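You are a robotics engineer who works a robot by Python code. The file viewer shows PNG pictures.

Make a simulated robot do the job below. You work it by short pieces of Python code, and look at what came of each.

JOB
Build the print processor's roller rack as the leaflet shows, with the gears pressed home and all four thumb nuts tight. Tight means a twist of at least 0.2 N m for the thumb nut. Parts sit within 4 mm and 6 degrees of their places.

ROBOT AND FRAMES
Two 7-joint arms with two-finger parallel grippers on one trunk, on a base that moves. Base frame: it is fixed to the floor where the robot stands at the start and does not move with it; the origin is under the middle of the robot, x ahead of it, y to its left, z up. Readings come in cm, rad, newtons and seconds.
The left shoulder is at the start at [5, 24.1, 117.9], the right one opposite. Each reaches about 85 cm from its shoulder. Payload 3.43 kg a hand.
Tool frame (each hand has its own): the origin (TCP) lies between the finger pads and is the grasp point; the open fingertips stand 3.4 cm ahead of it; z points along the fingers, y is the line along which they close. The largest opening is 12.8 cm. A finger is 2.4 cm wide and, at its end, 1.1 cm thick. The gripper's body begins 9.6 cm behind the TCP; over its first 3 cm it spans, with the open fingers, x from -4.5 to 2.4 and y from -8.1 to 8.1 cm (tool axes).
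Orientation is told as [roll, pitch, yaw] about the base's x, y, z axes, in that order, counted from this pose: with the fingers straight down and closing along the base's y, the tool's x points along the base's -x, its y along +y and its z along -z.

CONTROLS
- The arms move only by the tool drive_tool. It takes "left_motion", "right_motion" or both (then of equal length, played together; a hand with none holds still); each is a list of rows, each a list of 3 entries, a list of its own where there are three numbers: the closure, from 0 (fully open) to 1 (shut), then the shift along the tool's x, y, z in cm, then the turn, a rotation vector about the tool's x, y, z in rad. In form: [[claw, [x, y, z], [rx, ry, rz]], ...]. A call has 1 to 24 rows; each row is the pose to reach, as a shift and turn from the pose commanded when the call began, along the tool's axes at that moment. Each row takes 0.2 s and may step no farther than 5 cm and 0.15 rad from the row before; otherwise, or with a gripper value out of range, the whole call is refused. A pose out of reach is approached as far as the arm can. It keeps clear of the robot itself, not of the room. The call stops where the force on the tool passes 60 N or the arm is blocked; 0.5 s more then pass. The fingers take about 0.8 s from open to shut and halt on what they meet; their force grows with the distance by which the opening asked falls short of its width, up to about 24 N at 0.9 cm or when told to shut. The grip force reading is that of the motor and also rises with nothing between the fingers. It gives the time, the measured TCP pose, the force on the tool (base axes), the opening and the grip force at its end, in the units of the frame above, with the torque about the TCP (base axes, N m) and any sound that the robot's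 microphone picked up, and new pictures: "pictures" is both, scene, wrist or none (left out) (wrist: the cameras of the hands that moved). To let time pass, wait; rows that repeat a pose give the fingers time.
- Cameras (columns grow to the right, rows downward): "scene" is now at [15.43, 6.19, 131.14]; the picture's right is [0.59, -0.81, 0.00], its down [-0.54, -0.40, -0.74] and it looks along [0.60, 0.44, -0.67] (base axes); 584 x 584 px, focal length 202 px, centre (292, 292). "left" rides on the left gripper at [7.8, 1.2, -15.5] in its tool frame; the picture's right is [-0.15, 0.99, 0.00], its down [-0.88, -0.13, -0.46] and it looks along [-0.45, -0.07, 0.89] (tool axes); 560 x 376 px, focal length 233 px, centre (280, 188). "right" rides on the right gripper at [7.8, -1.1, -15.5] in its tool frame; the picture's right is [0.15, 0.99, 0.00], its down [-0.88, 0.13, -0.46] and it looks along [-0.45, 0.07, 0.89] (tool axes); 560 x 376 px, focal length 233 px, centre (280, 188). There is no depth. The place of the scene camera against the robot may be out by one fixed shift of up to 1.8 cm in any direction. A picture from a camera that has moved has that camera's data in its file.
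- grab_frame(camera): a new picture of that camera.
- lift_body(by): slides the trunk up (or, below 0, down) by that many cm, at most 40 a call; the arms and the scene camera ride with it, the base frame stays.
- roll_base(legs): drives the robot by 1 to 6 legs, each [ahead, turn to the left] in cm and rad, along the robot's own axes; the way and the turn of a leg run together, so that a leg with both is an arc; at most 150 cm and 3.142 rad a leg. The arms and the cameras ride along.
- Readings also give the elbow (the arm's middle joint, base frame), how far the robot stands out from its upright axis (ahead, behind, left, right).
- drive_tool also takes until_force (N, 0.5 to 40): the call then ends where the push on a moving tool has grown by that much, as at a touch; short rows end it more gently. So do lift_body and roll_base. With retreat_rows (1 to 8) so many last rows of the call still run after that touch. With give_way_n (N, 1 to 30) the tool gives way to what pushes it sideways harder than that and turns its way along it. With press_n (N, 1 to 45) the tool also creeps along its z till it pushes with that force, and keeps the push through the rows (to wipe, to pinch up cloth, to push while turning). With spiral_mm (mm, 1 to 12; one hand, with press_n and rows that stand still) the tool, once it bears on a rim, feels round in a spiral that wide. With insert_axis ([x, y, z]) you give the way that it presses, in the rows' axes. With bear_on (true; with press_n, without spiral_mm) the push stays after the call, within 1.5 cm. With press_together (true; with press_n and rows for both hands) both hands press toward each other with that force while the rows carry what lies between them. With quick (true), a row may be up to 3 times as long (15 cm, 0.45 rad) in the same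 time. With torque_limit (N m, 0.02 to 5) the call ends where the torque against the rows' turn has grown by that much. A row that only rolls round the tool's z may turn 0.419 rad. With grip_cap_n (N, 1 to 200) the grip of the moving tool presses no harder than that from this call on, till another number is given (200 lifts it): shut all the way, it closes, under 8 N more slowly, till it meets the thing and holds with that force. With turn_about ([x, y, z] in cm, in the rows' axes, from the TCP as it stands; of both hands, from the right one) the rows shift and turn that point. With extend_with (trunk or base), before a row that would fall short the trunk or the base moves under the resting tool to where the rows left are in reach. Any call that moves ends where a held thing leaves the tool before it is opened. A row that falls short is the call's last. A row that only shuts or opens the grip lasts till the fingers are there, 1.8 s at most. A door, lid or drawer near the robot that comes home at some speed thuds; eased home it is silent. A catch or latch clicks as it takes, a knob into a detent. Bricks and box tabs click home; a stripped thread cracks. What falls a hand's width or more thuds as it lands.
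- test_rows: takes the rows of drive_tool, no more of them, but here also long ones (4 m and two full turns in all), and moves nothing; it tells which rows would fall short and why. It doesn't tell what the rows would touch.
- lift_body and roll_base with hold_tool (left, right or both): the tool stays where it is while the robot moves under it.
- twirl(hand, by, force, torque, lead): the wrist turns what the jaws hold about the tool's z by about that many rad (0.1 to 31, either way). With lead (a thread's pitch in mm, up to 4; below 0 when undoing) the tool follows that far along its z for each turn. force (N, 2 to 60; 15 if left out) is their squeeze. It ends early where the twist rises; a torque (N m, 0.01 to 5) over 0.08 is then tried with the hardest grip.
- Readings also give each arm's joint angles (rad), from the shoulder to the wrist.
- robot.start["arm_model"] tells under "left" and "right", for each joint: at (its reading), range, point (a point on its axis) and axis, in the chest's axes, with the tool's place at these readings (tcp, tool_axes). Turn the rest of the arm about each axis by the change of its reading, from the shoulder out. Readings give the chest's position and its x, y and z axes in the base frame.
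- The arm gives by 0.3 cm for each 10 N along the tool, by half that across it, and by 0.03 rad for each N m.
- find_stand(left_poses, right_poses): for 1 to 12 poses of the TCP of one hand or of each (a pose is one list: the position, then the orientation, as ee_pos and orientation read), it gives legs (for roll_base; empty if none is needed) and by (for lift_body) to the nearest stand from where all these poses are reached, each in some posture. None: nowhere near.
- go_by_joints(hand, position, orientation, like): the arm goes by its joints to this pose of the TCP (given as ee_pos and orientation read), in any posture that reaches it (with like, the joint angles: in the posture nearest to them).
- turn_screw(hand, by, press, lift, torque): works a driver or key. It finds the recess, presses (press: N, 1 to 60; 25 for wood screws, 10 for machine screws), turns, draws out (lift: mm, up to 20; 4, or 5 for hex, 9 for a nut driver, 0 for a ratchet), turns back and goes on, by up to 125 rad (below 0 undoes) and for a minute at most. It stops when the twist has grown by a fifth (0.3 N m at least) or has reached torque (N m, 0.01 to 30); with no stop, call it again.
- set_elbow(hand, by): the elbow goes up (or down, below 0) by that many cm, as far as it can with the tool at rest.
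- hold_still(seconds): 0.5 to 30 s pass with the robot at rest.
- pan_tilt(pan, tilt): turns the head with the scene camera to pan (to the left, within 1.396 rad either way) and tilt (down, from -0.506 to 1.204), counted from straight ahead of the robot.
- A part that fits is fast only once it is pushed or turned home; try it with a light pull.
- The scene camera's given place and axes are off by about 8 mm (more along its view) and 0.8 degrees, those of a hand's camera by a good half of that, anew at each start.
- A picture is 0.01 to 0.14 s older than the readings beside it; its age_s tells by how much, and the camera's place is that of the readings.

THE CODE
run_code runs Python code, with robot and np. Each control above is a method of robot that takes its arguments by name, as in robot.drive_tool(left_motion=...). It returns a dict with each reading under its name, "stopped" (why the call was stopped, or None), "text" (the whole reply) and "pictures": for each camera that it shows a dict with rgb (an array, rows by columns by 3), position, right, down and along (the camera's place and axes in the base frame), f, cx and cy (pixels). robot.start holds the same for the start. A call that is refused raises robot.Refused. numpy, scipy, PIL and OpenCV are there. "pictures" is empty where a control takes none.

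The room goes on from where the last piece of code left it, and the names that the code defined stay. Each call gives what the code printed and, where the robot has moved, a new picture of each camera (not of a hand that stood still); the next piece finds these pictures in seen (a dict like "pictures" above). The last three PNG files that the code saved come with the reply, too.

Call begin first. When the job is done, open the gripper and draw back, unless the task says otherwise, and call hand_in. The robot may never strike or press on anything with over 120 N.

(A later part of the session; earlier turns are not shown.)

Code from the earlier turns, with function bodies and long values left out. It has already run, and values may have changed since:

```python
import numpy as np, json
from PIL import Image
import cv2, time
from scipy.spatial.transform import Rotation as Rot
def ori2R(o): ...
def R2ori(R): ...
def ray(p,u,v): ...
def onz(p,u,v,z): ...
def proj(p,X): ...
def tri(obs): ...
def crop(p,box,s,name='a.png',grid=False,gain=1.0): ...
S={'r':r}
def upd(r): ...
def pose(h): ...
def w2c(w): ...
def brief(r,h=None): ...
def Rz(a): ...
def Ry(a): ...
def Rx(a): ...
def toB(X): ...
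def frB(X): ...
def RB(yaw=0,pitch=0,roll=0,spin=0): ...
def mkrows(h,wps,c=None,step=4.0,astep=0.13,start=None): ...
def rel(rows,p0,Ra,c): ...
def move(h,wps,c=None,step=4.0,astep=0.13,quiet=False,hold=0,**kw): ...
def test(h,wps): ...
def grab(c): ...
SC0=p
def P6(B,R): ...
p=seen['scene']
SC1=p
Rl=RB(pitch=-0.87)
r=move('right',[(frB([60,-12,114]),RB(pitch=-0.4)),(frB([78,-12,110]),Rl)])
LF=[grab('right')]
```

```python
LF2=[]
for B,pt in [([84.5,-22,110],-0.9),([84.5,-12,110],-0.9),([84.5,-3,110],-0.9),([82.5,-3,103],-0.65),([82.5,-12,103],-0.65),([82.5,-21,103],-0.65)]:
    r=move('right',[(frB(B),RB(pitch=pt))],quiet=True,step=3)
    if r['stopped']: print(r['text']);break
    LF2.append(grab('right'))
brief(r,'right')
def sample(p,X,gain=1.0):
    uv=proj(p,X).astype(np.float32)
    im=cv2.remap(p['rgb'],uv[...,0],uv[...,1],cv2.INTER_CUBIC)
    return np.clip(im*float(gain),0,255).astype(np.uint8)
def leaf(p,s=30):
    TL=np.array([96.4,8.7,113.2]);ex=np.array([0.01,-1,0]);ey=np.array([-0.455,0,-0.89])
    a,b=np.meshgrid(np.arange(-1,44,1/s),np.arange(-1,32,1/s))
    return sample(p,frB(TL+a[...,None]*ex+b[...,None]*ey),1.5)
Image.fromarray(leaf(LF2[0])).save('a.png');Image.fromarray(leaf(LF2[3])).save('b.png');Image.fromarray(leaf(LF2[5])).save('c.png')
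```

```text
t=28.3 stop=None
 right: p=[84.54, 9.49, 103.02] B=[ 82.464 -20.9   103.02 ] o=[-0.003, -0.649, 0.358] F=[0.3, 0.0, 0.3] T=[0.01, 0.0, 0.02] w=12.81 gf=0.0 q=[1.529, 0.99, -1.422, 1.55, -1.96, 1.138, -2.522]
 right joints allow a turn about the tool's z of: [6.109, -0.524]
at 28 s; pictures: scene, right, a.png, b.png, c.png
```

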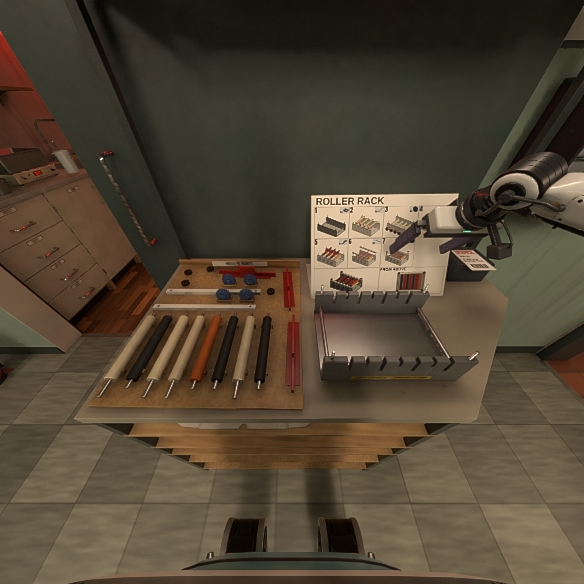

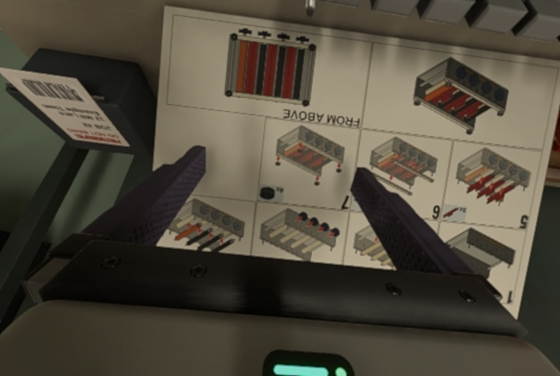

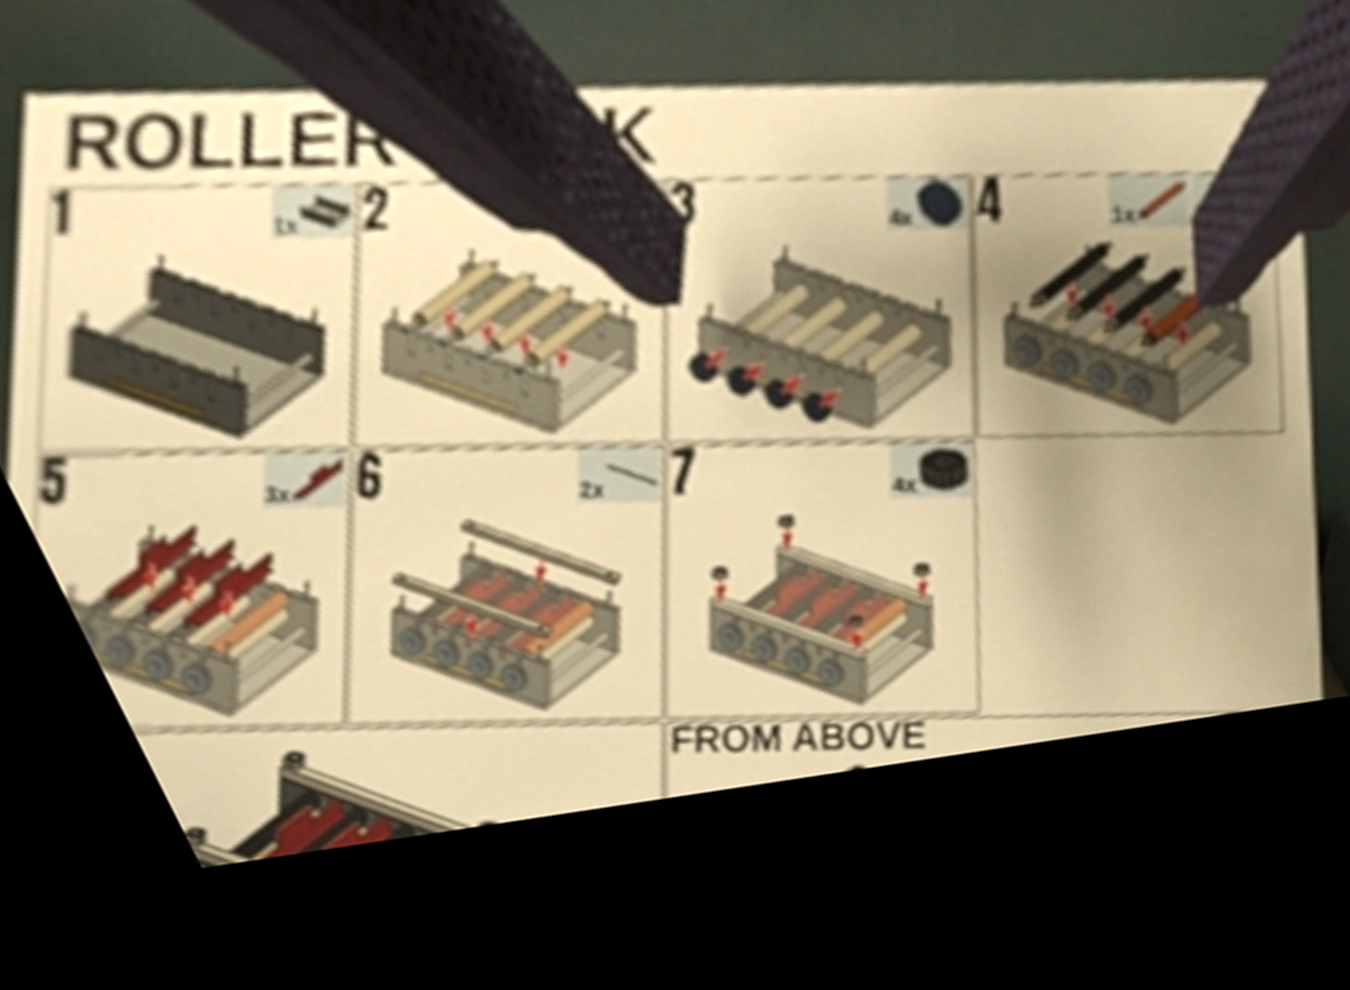

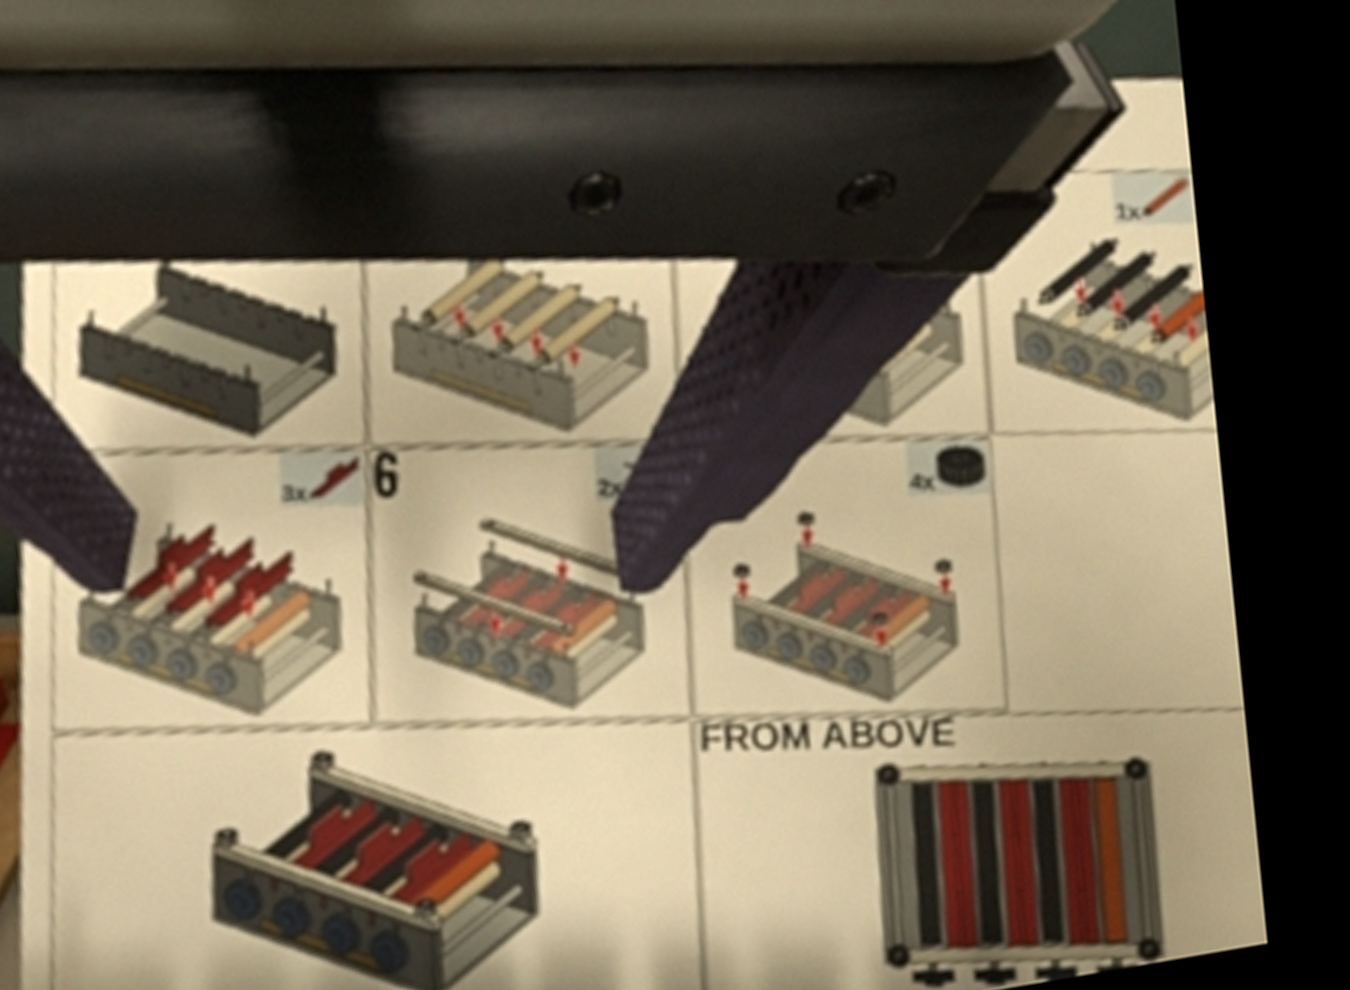

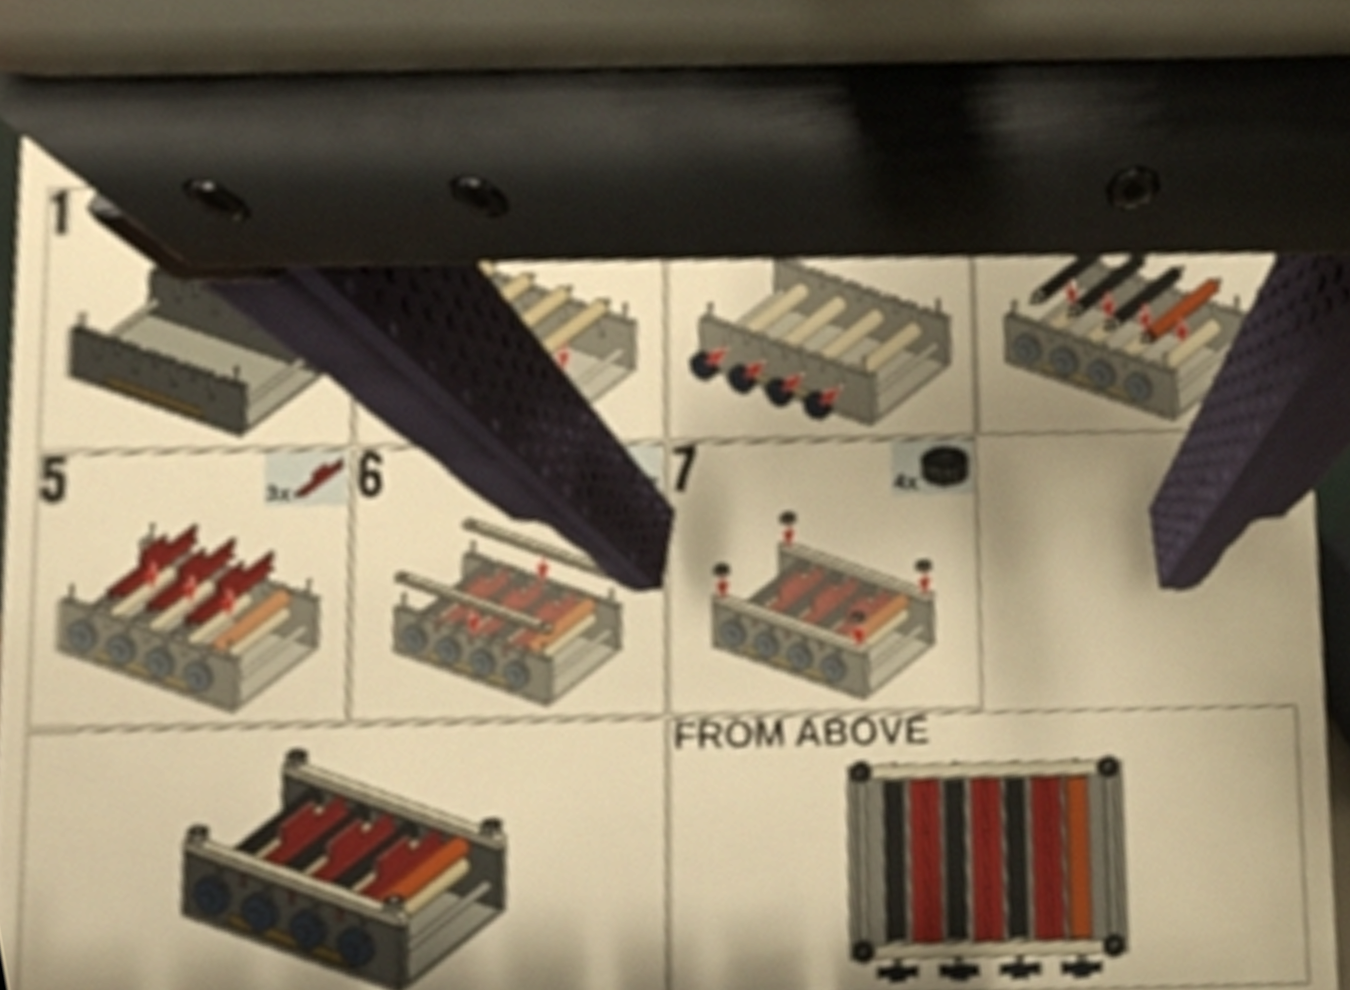

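```python
def snap(h):
    rr=robot.grab_frame(camera=h); p=dict(rr['pictures'][h])
    src=rr if h+'_ee_pos' in rr else S['r']
    p['tcp']=np.array(src[h+'_ee_pos'],float); p['Rt']=ori2R(src[h+'_orientation']); p['hand']=h
    return p
print(robot.grab_frame(camera='right').keys())
CR=[]
for B,pt,yw,sp in [([80,-12,108],-0.8,0,0),([80,-12,110],-0.8,0,0.8),([80,-12,110],-0.8,0,1.57),([80,-12,110],-0.8,0,2.4),([80,-12,108],-0.8,0,3.14),([80,-18,108],-0.8,0.4,3.14),([78,-5,110],-0.7,-0.2,3.5)]:
    r=move('right',[(frB(B),RB(yaw=yw,pitch=pt,spin=sp))],quiet=True,step=3)
    brief(r,'right')
    if r['stopped']: print(r['text']);break
    robot.hold_still(seconds=0.5)
    CR.append(snap('right'))
def sheet(ps,name='a.png',cols=3):
    ims=[p['rgb'] if isinstance(p,dict) else p for p in ps]
    while len(ims)%cols: ims.append(np.zeros_like(ims[0]))
    Image.fromarray(np.vstack([np.hstack(ims[i:i+cols]) for i in range(0,len(ims),cols)])).save(name)
sheet(CR)
```

```text
dict_keys(['stopped', 'text', 'taken', 'pictures'])
t=29.6 stop=None
 right: p=[79.21, 16.97, 108.11] B=[ 80.11  -12.021 108.11 ] o=[0.006, -0.799, 0.353] F=[0.1, -0.4, -0.9] T=[0.01, 0.02, 0.05] w=12.81 gf=0.1 q=[1.576, 0.935, -1.398, 1.826, -2.155, 1.239, -2.189]
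 right joints allow a turn about the tool's z of: [5.934, -0.873]
t=31.8 stop=None
 right: p=[78.91, 16.95, 109.96] B=[ 79.823 -11.935 109.96 ] o=[0.637, -0.522, -0.615] F=[-0.1, -0.4, -0.4] T=[0.02, 0.02, -0.04] w=12.81 gf=0.2 q=[1.52, 0.92, -1.272, 1.82, -2.154, 1.312, -1.442]
 right joints allow a turn about the tool's z of: [5.061, -1.571]
t=33.9 stop=None
 right: p=[79.25, 16.95, 109.9] B=[ 80.141 -12.054 109.9  ] o=[0.795, 0.002, -1.214] F=[0.7, -0.2, 0.4] T=[0.02, -0.01, 0.02] w=12.81 gf=0.2 q=[1.429, 0.892, -1.15, 1.812, -2.194, 1.37, -0.707]
 right joints allow a turn about the tool's z of: [4.363, -2.443]
t=36.2 stop=None
 right: p=[79.02, 16.94, 110.06] B=[ 79.922 -11.983 110.06 ] o=[0.616, 0.558, -1.855] F=[0.0, 0.9, -0.3] T=[0.0, 0.0, 0.03] w=12.81 gf=0.0 q=[1.395, 0.874, -1.07, 1.815, -2.208, 1.417, 0.086]
 right joints allow a turn about the tool's z of: [3.491, -3.316]
t=38.3 stop=None
 right: p=[79.16, 16.95, 108.04] B=[ 80.057 -12.023 108.04 ] o=[0.0, 0.8, -2.778] F=[-0.4, -0.1, 0.7] T=[0.02, 0.03, -0.03] w=12.81 gf=0.1 q=[1.253, 0.848, -0.946, 1.826, -2.285, 1.435, 0.794]
 right joints allow a turn about the tool's z of: [2.793, -4.014]
t=40.0 stop=None
 right: p=[81.15, 11.36, 108.09] B=[ 79.95  -17.955 108.09 ] o=[0.005, 0.796, -2.369] F=[-0.3, 0.1, 0.2] T=[0.01, 0.01, -0.01] w=12.81 gf=0.0 q=[1.182, 1.047, -0.834, 1.653, -1.817, 1.182, 0.089]
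 right joints allow a turn about the tool's z of: [2.967, -3.142]
t=42.5 stop=None
 right: p=[74.91, 22.84, 109.99] B=[ 78.154  -5.013 109.99 ] o=[-0.294, 0.651, 2.829] F=[0.0, -0.1, 0.6] T=[-0.02, 0.02, 0.01] w=12.81 gf=0.1 q=[1.381, 0.565, -1.014, 1.758, -2.354, 1.784, 1.452]
 right joints allow a turn about the tool's z of: [1.92, -4.712]
at 43 s; pictures: scene, right, a.png
```

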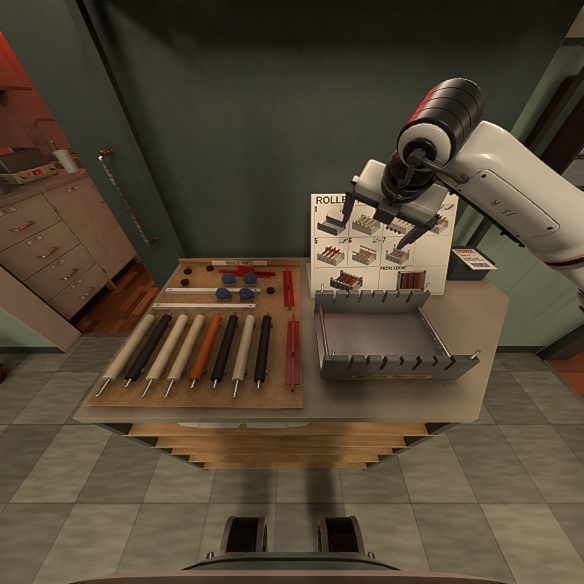

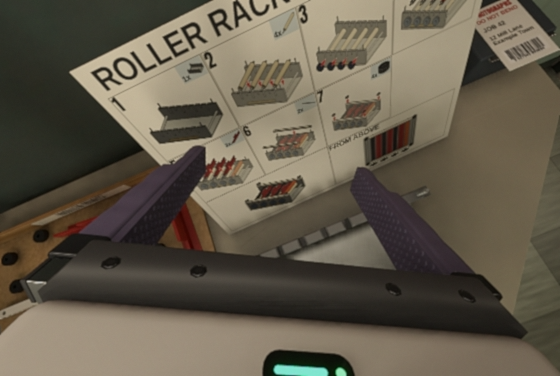

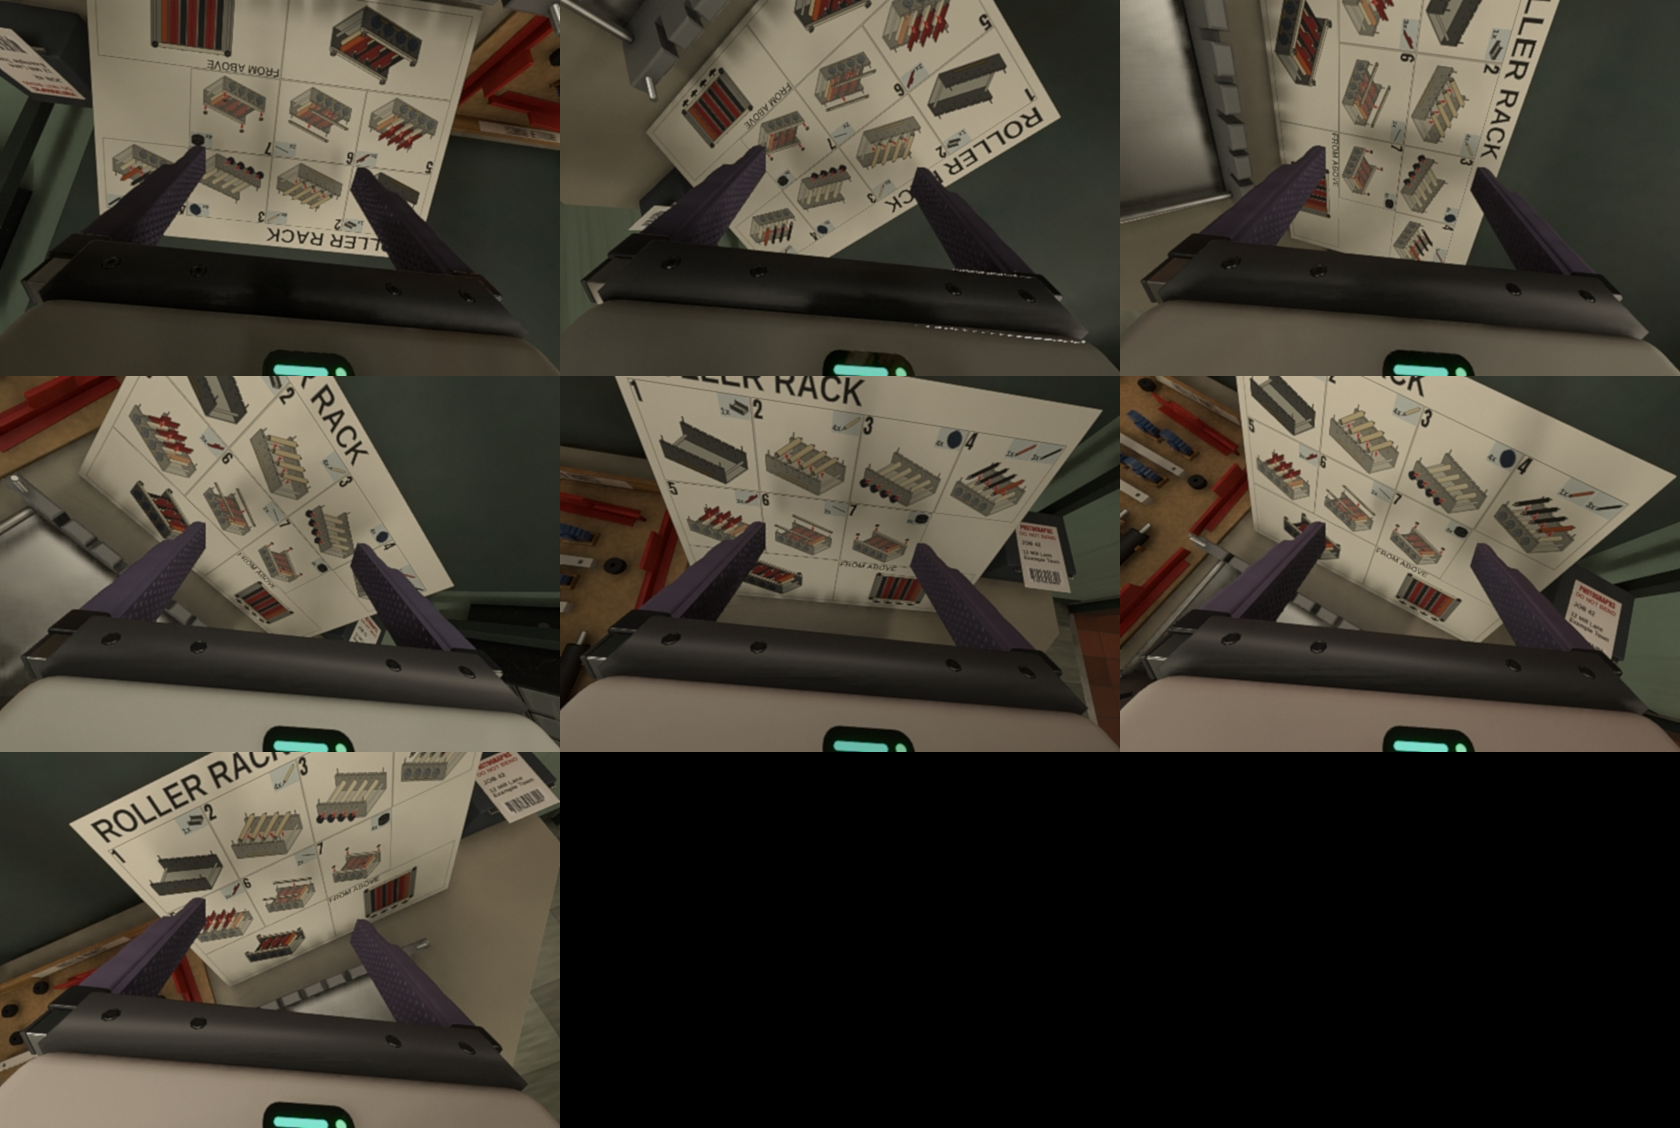

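```python
from scipy.optimize import least_squares
def handmask(h):
    m=np.full((376,560),255,np.uint8)
    if h=='right': poly=[(0,300),(15,275),(45,238),(80,226),(160,160),(200,138),(214,148),(212,180),(155,240),(385,255),(345,190),(350,162),(368,160),(405,182),(490,268),(510,290),(560,365),(560,376),(0,376)]
    else: poly=[(0,376),(60,315),(90,272),(175,185),(205,162),(222,168),(222,200),(185,258),(410,228),(355,180),(355,145),(372,138),(410,162),(495,220),(530,235),(545,290),(560,300),(560,376)]
    cv2.fillPoly(m,[np.array(poly,np.int32)],0)
    return cv2.erode(m,np.ones((5,5),np.uint8),borderValue=0)
def camR(p): return np.stack([p['right'],p['down'],p['along']],1).astype(float)
def corr(p,x):
    Rc=camR(p); U,_,Vt=np.linalg.svd(Rc); Rc=U@Vt
    q=dict(p); q['position']=np.array(p['position'],float)+Rc@x[:3]
    Rn=Rc@Rot.from_rotvec(x[3:6]).as_matrix()
    q['right'],q['down'],q['along']=Rn.T
    if len(x)>6:
        q['f']=p['f']*(1+x[6]); q['cx']=p['cx']-0.5; q['cy']=p['cy']-0.5
    return q
LTL=np.array([96.4,8.7,113.2]);Lex=np.array([0.01,-1,0]);Ley=np.array([-0.455,0,-0.89]);Ls=12
def lpt(a,b): return frB(LTL+np.asarray(a)[...,None]*Lex+np.asarray(b)[...,None]*Ley)
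def lrect(p,h):
    a,b=np.meshgrid(np.arange(-2,46,1/Ls),np.arange(-2,34,1/Ls))
    uv=proj(p,lpt(a,b)).astype(np.float32)
    g=cv2.remap(cv2.cvtColor(p['rgb'],cv2.COLOR_RGB2GRAY),uv[...,0],uv[...,1],cv2.INTER_CUBIC)
    m=cv2.remap(handmask(h),uv[...,0],uv[...,1],cv2.INTER_NEAREST)
    return g,m
def tracks(ps,hs,refs):
    R=[lrect(p,h) for p,h in zip(ps,hs)]
    T=[];W=14;SR=26
    for ri in refs:
        g0,m0=R[ri]
        mm=cv2.erode(m0,np.ones((2*W+1,2*W+1),np.uint8))
        box=np.zeros_like(mm); box[4*Ls:31*Ls,3*Ls:43*Ls]=255
        pts=cv2.goodFeaturesToTrack(g0,70,0.03,16,mask=mm&box,blockSize=9)
        for x,y in pts[:,0].astype(int):
            tp=g0[y-W:y+W+1,x-W:x+W+1];tr={}
            for i,(g,m) in enumerate(R):
                if y-W-SR<0 or x-W-SR<0: continue
                win=g[y-W-SR:y+W+SR+1,x-W-SR:x+W+SR+1]
                c=cv2.matchTemplate(win,tp,cv2.TM_CCOEFF_NORMED)
                j,k=np.unravel_index(c.argmax(),c.shape)
                if c.max()<0.85 or min(j,k)==0 or j==c.shape[0]-1 or k==c.shape[1]-1: continue
                dy=0.5*(c[j-1,k]-c[j+1,k])/(c[j-1,k]-2*c[j,k]+c[j+1,k]);dx=0.5*(c[j,k-1]-c[j,k+1])/(c[j,k-1]-2*c[j,k]+c[j,k+1])
                xx,yy=x+k-SR,y+j-SR
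                if m[yy-W:yy+W+1,xx-W:xx+W+1].min()==0: continue
                tr[i]=proj(ps[i],lpt((xx+dx)/Ls-2,(yy+dy)/Ls-2))
            if len(tr)>=4: T.append(tr)
    return T
def baresid(ps,T,ret=False):
    n=len(ps);M=np.zeros((len(T),n));UV=np.zeros((len(T),n,2))
    for t,tr in enumerate(T):
        for i,uv in tr.items(): M[t,i]=1;UV[t,i]=uv
    def f(qs,ret=False,M=M):
        O=np.array([q['position'] for q in qs]);RR=np.array([camR(q) for q in qs]);F=np.array([q['f'] for q in qs]);C=np.array([[q['cx'],q['cy']] for q in qs])
        d=np.concatenate([(UV-C)/F[:,None],np.ones((len(T),n,1))],-1);d=np.einsum('nij,tnj->tni',RR,d);d/=np.linalg.norm(d,axis=-1,keepdims=True)
        A=(np.eye(3)-d[...,:,None]*d[...,None,:])*M[...,None,None]
        X=np.linalg.solve(A.sum(1)+1e-9*np.eye(3),np.einsum('tnij,nj->ti',A,O)[...,None])[...,0]
        c=np.einsum('nji,tnj->tni',RR,X[:,None]-O)
        e=(c[...,:2]/c[...,2:]*F[:,None]+C-UV)*M[...,None]
        return (e,X) if ret else e[M>0].ravel()
    return f,M
ps=CR+LF2+LF
T=tracks(ps,['right']*len(ps),[0,1,4,6,10])
print(len(T),sum(len(t) for t in T))
f,M=baresid(ps,T)
print('before',np.median(np.abs(f(ps))))
for usef in (0,1):
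    g=lambda x:f([corr(p,np.r_[x[:6],x[6]*usef]) for p in ps])
    s=least_squares(g,np.zeros(7),loss='soft_l1',f_scale=0.3,x_scale=[1,1,1,.03,.03,.03,.03])
    e,X=f([corr(p,np.r_[s.x[:6],s.x[6]*usef]) for p in ps],True)
    print(s.x[:3],s.x[3:]*1000,np.median(np.abs(s.fun)),[round(float(np.median(np.linalg.norm(e[M[:,i]>0,i],axis=-1))),2) for i in range(len(ps))])
```

```text
338 3169
before 0.6035357099607239
[-0.304  0.049 -0.123] [-3.633  9.644  2.238  0.   ] 0.38367494472703356 [0.4, 0.59, 1.18, 0.64, 0.81, 0.45, 0.48, 0.22, 1.13, 0.92, 0.56, 1.16, 0.52, 0.42]
[-0.304  0.049 -0.121] [-3.623  9.644  2.238 -0.064] 0.3837108867095367 [0.4, 0.59, 1.18, 0.64, 0.81, 0.45, 0.48, 0.22, 1.13, 0.92, 0.56, 1.16, 0.52, 0.42]
at 43 s; pictures: none, as the robot has not moved
```

```python
def undist(T,k,ps):
    out=[]
    for tr in T:
        d={}
        for i,uv in tr.items():
            c=np.array([ps[i]['cx']-.5,ps[i]['cy']-.5]);n=(uv-c)/ps[i]['f'];d[i]=c+(uv-c)*(1+k*(n@n))
        out.append(d)
    return out
n=len(ps)
for k in (-0.02,0,0.02):
    f,M=baresid(ps,undist(T,k,ps))
    def g(x):
        d=x[7:].reshape(n,6)
        qs=[corr(p,np.r_[x[:6]+d[i],x[6]]) for i,p in enumerate(ps)]
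        return np.r_[f(qs),(d/np.array([.05,.05,.05,.002,.002,.002])).ravel()*0.3]
    s=least_squares(g,np.zeros(7+6*n),loss='soft_l1',f_scale=0.4,x_scale=np.r_[[1,1,1,.03,.03,.03,.03],[1,1,1,.03,.03,.03]*n],max_nfev=15)
    print(k,s.cost,s.x[:3],s.x[3:7]*1000,np.median(np.abs(s.fun)))
    if k==0:
        d=s.x[7:].reshape(n,6);print(d*[1,1,1,1000,1000,1000]);XR=s.x[:7].copy()
```

```text
-0.02 661.2512337214279 [-0.157  0.043  0.134] [-1.671  1.674 17.235 24.058] 0.09561931185183425
0 613.5309194929582 [-0.247  0.022 -0.016] [-3.9    6.8    6.456 -0.948] 0.0457845745022567
[[ 0.044 -0.001 -0.002  0.57  -0.418 -0.146]
 [ 0.015 -0.015 -0.044  0.704  0.572  0.846]
 [ 0.056  0.08   0.017 -1.334  0.23   1.287]
 [ 0.058  0.001 -0.059  2.246 -0.693  0.05 ]
 [-0.042  0.008  0.045 -1.574  0.193  0.794]
 [-0.002 -0.003  0.066 -0.506 -0.077 -0.04 ]
 [-0.043 -0.031  0.069  2.687 -0.198  0.337]
 [-0.016 -0.02   0.098  1.245  2.597 -0.963]
 [-0.089  0.036 -0.026 -2.784  0.912 -1.265]
 [ 0.024 -0.045 -0.062 -0.833 -0.895 -0.141]
 [-0.04   0.065  0.063 -0.378 -0.989 -0.026]
 [ 0.009 -0.073 -0.093 -0.247 -1.463 -0.644]
 [ 0.081 -0.03   0.004  0.156  0.424 -0.047]
 [-0.059  0.057 -0.067  0.255  0.295 -0.036]]
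0.02 674.8997453817732 [-0.289 -0.095  0.23 ] [ -5.006   9.894  -0.582 -25.267] 0.09131171850077635
at 43 s; pictures: none, as the robot has not moved
```

```python
XC={'right':np.r_[XR[:6],0.0]}
def snap(h,wait=0.5):
    if wait: upd(robot.hold_still(seconds=wait))
    p=dict(robot.grab_frame(camera=h)['pictures'][h])
    if h in XC: p=corr(p,XC[h])
    if h!='scene': p['tcp'],p['Rt']=pose(h)
    p['hand']=h
    return p
RK=[]
for B,pt,yw,sp in [([64,-2,105],0,0,3.14),([64,-14,105],0,0,3.14),([52,-14,105],0,0,3.14),([52,-2,105],0,0,3.14),([60,-7,106],0,0,1.57),([66,-7,105],-0.3,0,0),([56,-7,105],-0.3,0,0)]:
    r=move('right',[(frB(B),RB(yaw=yw,pitch=pt,spin=sp))],quiet=True,step=3.5)
    if r['stopped']: print(r['text']);break
    RK.append(snap('right')); brief(S['r'],'right')
sheet(RK)
```

```text
t=45.3 stop=None
 right: p=[60.61, 20.65, 105.07] B=[ 63.999  -2.025 105.07 ] o=[0.002, -0.003, -2.773] F=[0.1, -1.1, 0.7] T=[-0.01, 0.0, 0.05] w=12.81 gf=0.0 q=[1.663, 0.641, -1.367, 1.714, -1.456, 1.817, 1.087]
 left_mean force: [0.16, -0.23, 0.26]
 right_mean force: [0.04, 0.2, -0.09]
t=47.0 stop=None
 right: p=[64.82, 9.36, 104.79] B=[ 63.962 -14.074 104.79 ] o=[-0.002, -0.002, -2.783] F=[-0.4, 0.7, -1.5] T=[0.04, -0.03, 0.0] w=12.81 gf=0.1 q=[1.707, 0.946, -1.428, 1.744, -1.443, 1.806, 0.819]
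 left_mean force: [0.05, -0.25, 0.0]
 right_mean force: [-0.03, 0.16, 0.29]
t=48.7 stop=None
 right: p=[53.44, 5.16, 105.15] B=[ 51.832 -13.996 105.15 ] o=[-0.001, -0.001, -2.782] F=[0.4, 0.2, -0.5] T=[0.01, -0.03, 0.0] w=12.81 gf=0.1 q=[1.719, 1.199, -1.342, 2.211, -1.3, 1.827, 1.054]
 left_mean force: [0.01, -0.49, 0.21]
 right_mean force: [0.06, -0.06, -0.09]
t=50.4 stop=None
 right: p=[49.46, 16.43, 104.89] B=[ 52.077  -2.047 104.89 ] o=[0.001, -0.002, -2.775] F=[-0.3, 0.4, 0.1] T=[0.01, 0.01, 0.0] w=12.81 gf=0.1 q=[1.766, 0.799, -1.408, 2.182, -1.281, 1.738, 1.41]
 left_mean force: [-0.26, 0.12, -0.22]
 right_mean force: [-0.52, 0.11, 0.07]
t=53.8 stop=None
 right: p=[58.74, 14.56, 106.16] B=[ 60.104  -7.066 106.16 ] o=[0.001, 0.001, -1.212] F=[-0.1, -0.8, 0.1] T=[0.02, -0.04, 0.03] w=12.81 gf=0.1 q=[1.719, 0.84, -1.372, 1.897, -1.372, 1.829, -0.476]
 left_mean force: [-0.22, -0.11, -0.14]
 right_mean force: [0.08, 0.58, 0.03]
t=57.4 stop=None
 right: p=[64.3, 16.75, 104.86] B=[ 66.079  -6.975 104.86 ] o=[0.003, -0.298, 0.359] F=[-0.2, 0.2, -0.1] T=[-0.03, 0.0, -0.02] w=12.81 gf=0.1 q=[1.662, 0.869, -1.388, 1.967, -1.684, 1.642, -2.059]
 left_mean force: [0.39, -0.37, -0.05]
 right_mean force: [0.29, 0.26, -0.23]
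t=58.9 stop=None
 right: p=[54.7, 13.14, 105.02] B=[ 55.822  -6.972 105.02 ] o=[-0.006, -0.303, 0.361] F=[-0.5, 0.2, 0.6] T=[0.03, 0.0, 0.01] w=12.81 gf=0.2 q=[1.679, 1.002, -1.323, 2.346, -1.588, 1.71, -1.813]
 left_mean force: [0.18, -0.3, -0.32]
 right_mean force: [0.03, -0.15, -0.02]
at 59 s; pictures: scene, right, a.png
```

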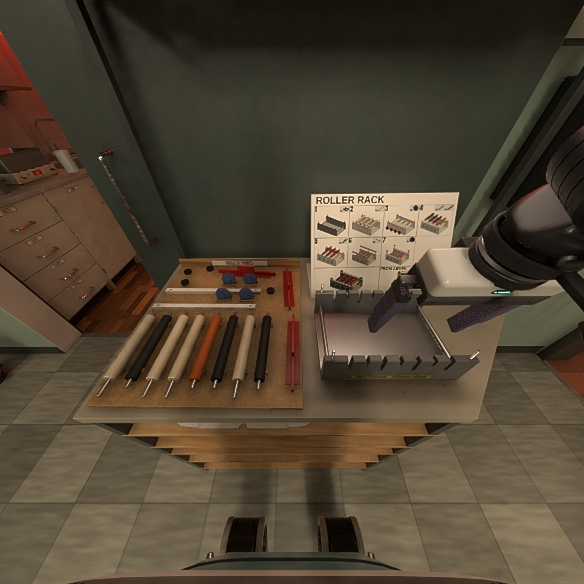

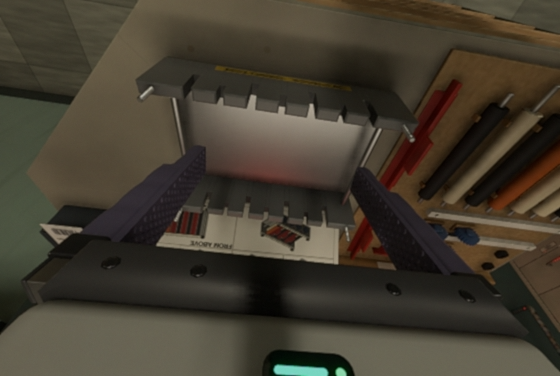

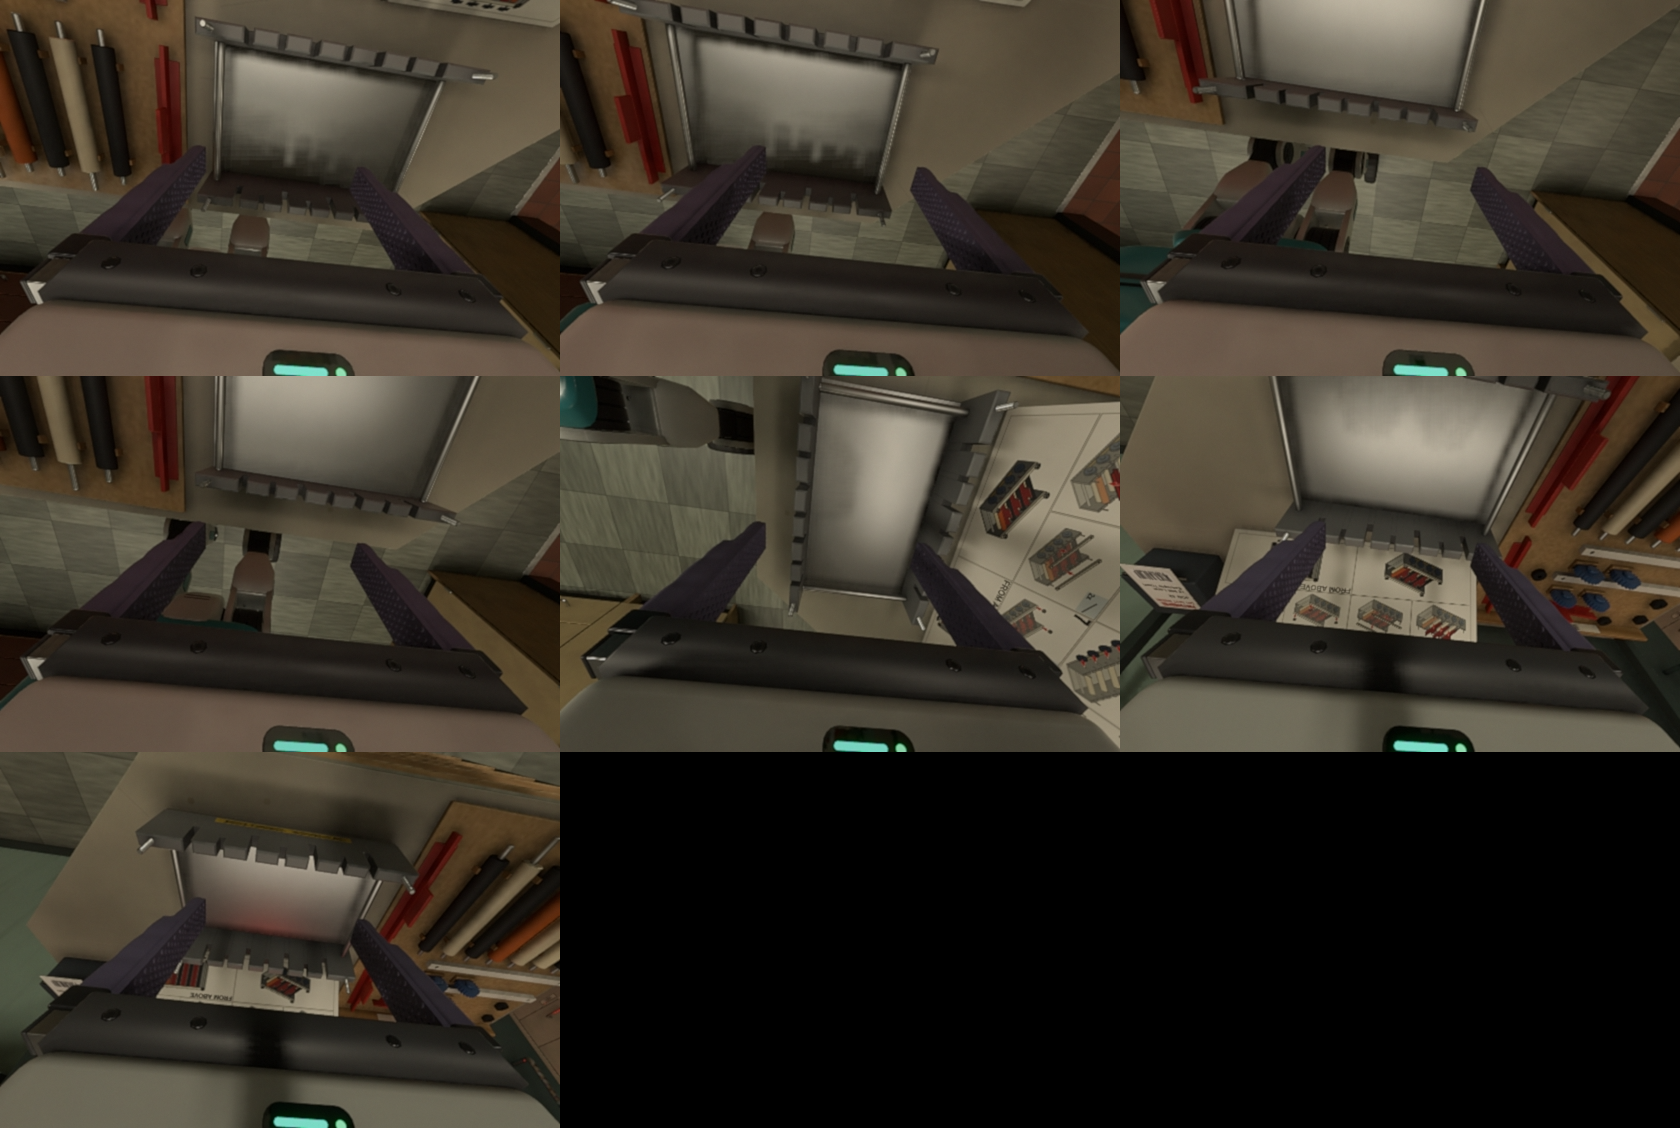

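```python
from PIL import ImageDraw
def ortho(p,z,ur,vr,s=30,gain=1.5,grid=1,marks=(),lab=None):
    # picture: up = +u, left = +v
    vv,uu=np.meshgrid(vr[1]-(np.arange(int((vr[1]-vr[0])*s))+.5)/s,ur[1]-(np.arange(int((ur[1]-ur[0])*s))+.5)/s)
    im=Image.fromarray(sample(p,frB(np.stack([uu,vv,np.full_like(uu,z)],-1)),gain));d=ImageDraw.Draw(im)
    if grid:
        for v in np.arange(np.ceil(vr[0]),vr[1],grid):
            x=(vr[1]-v)*s;d.line([(x,0),(x,6)],fill=(255,255,0));d.line([(x,im.size[1]-6),(x,im.size[1])],fill=(255,255,0));d.text((x-6,7),f'{v:g}',fill=(255,255,0))
        for u in np.arange(np.ceil(ur[0]),ur[1],grid):
            y=(ur[1]-u)*s;d.line([(0,y),(6,y)],fill=(255,255,0));d.line([(im.size[0]-6,y),(im.size[0],y)],fill=(255,255,0));d.text((8,y-5),f'{u:g}',fill=(255,255,0))
    for m in marks:
        x=(vr[1]-m[1])*s;y=(ur[1]-m[0])*s
        if len(m)>2: d.ellipse([x-m[2]*s,y-m[2]*s,x+m[2]*s,y+m[2]*s],outline=(0,255,0))
        else: d.line([(x-5,y),(x+5,y)],fill=(0,255,0));d.line([(x,y-5),(x,y+5)],fill=(0,255,0))
    return np.array(im)
def orthoU(p,u,vr,zr,s=30,gain=1.5,marks=()):
    # plane u=const, seen from the robot: left=+v, up=+z
    vv,zz=np.meshgrid(vr[1]-(np.arange(int((vr[1]-vr[0])*s))+.5)/s,zr[1]-(np.arange(int((zr[1]-zr[0])*s))+.5)/s)
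    im=Image.fromarray(sample(p,frB(np.stack([np.full_like(vv,u),vv,zz],-1)),gain));d=ImageDraw.Draw(im)
    for v in np.arange(np.ceil(vr[0]),vr[1],1):
        x=(vr[1]-v)*s;d.line([(x,0),(x,6)],fill=(255,255,0));d.text((x-6,7),f'{v:g}',fill=(255,255,0))
    for z in np.arange(np.ceil(zr[0]),zr[1],1):
        y=(zr[1]-z)*s;d.line([(0,y),(6,y)],fill=(255,255,0));d.text((8,y-5),f'{z:g}',fill=(255,255,0))
    for m in marks:
        x=(vr[1]-m[0])*s;y=(zr[1]-m[1])*s
        if len(m)>2: d.ellipse([x-m[2]*s,y-m[2]*s,x+m[2]*s,y+m[2]*s],outline=(0,255,0))
        else: d.line([(x-5,y),(x+5,y)],fill=(0,255,0));d.line([(x,y-5),(x,y+5)],fill=(0,255,0))
    return np.array(im)
def vs(l,name='a.png'): Image.fromarray(np.vstack(l)).save(name)
def hs(l,name='a.png'): Image.fromarray(np.hstack(l)).save(name)
vs([ortho(RK[i],95,(52,58),(-25,11),40,2) for i in (2,3,4,6)],'a.png')
vs([ortho(RK[i],95,(71,77),(-25,11),40,2) for i in (0,1,4,5)],'b.png')
```

```text
at 59 s; pictures: a.png, b.png
```

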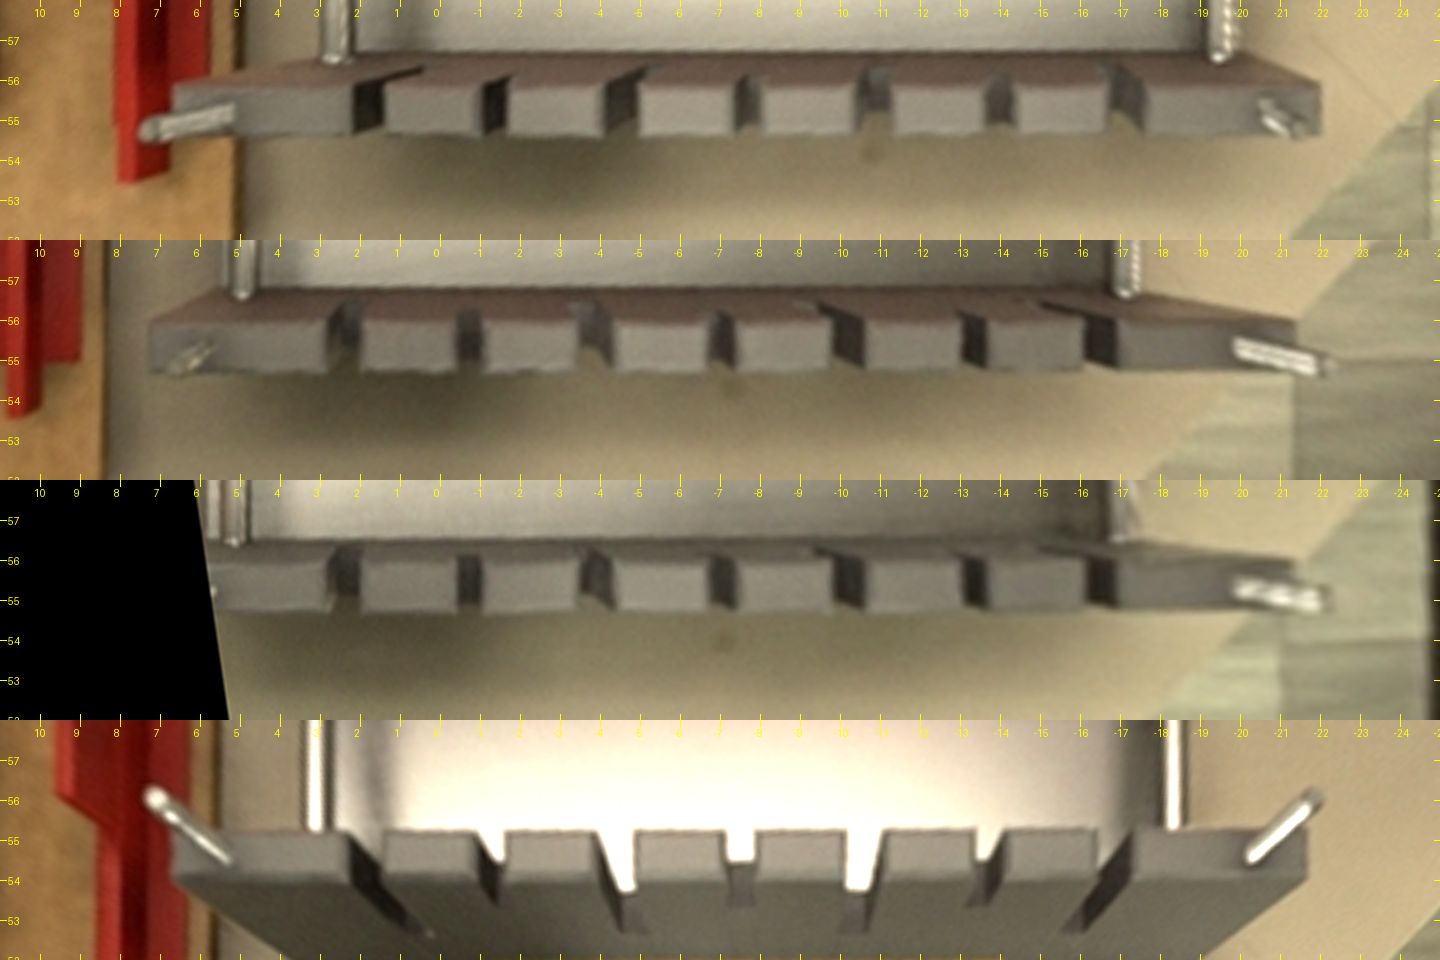

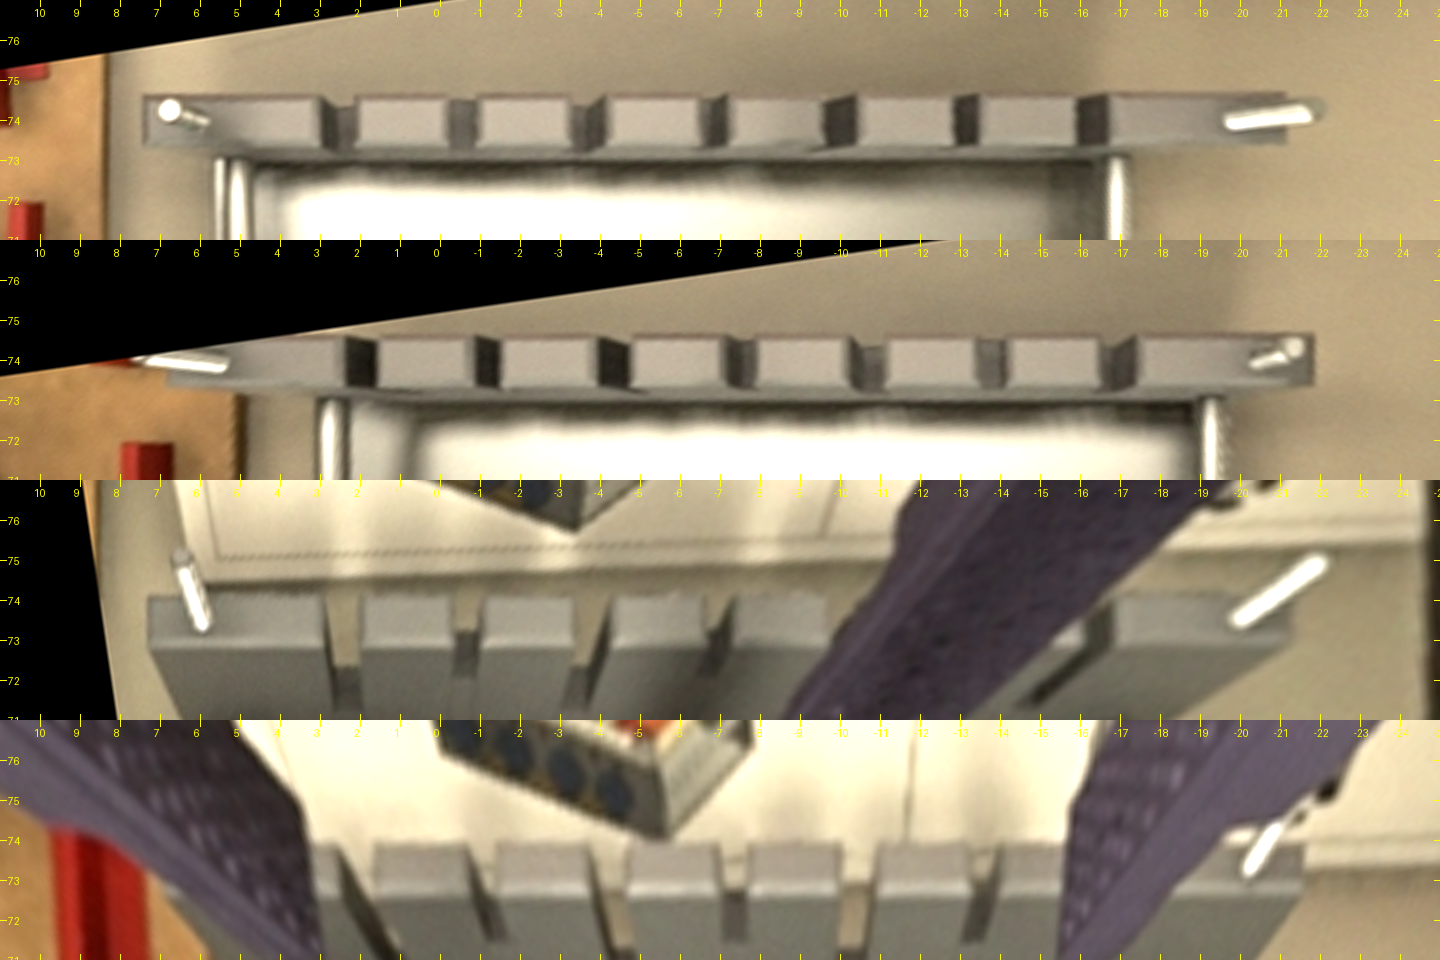

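```python
zt=93.5
vs([ortho(RK[i],zt,(52,58),(-25,11),40,2) for i in (2,3,4,6)],'a.png')
vs([ortho(RK[i],zt,(71,77),(-25,11),40,2) for i in (0,1,4,5)],'b.png')
vs([orthoU(RK[6],54.5,(-25,11),(84,98),40,2),orthoU(RK[5],73.5,(-25,11),(84,98),40,2)],'c.png')
```

```text
at 59 s; pictures: a.png, b.png, c.png
```

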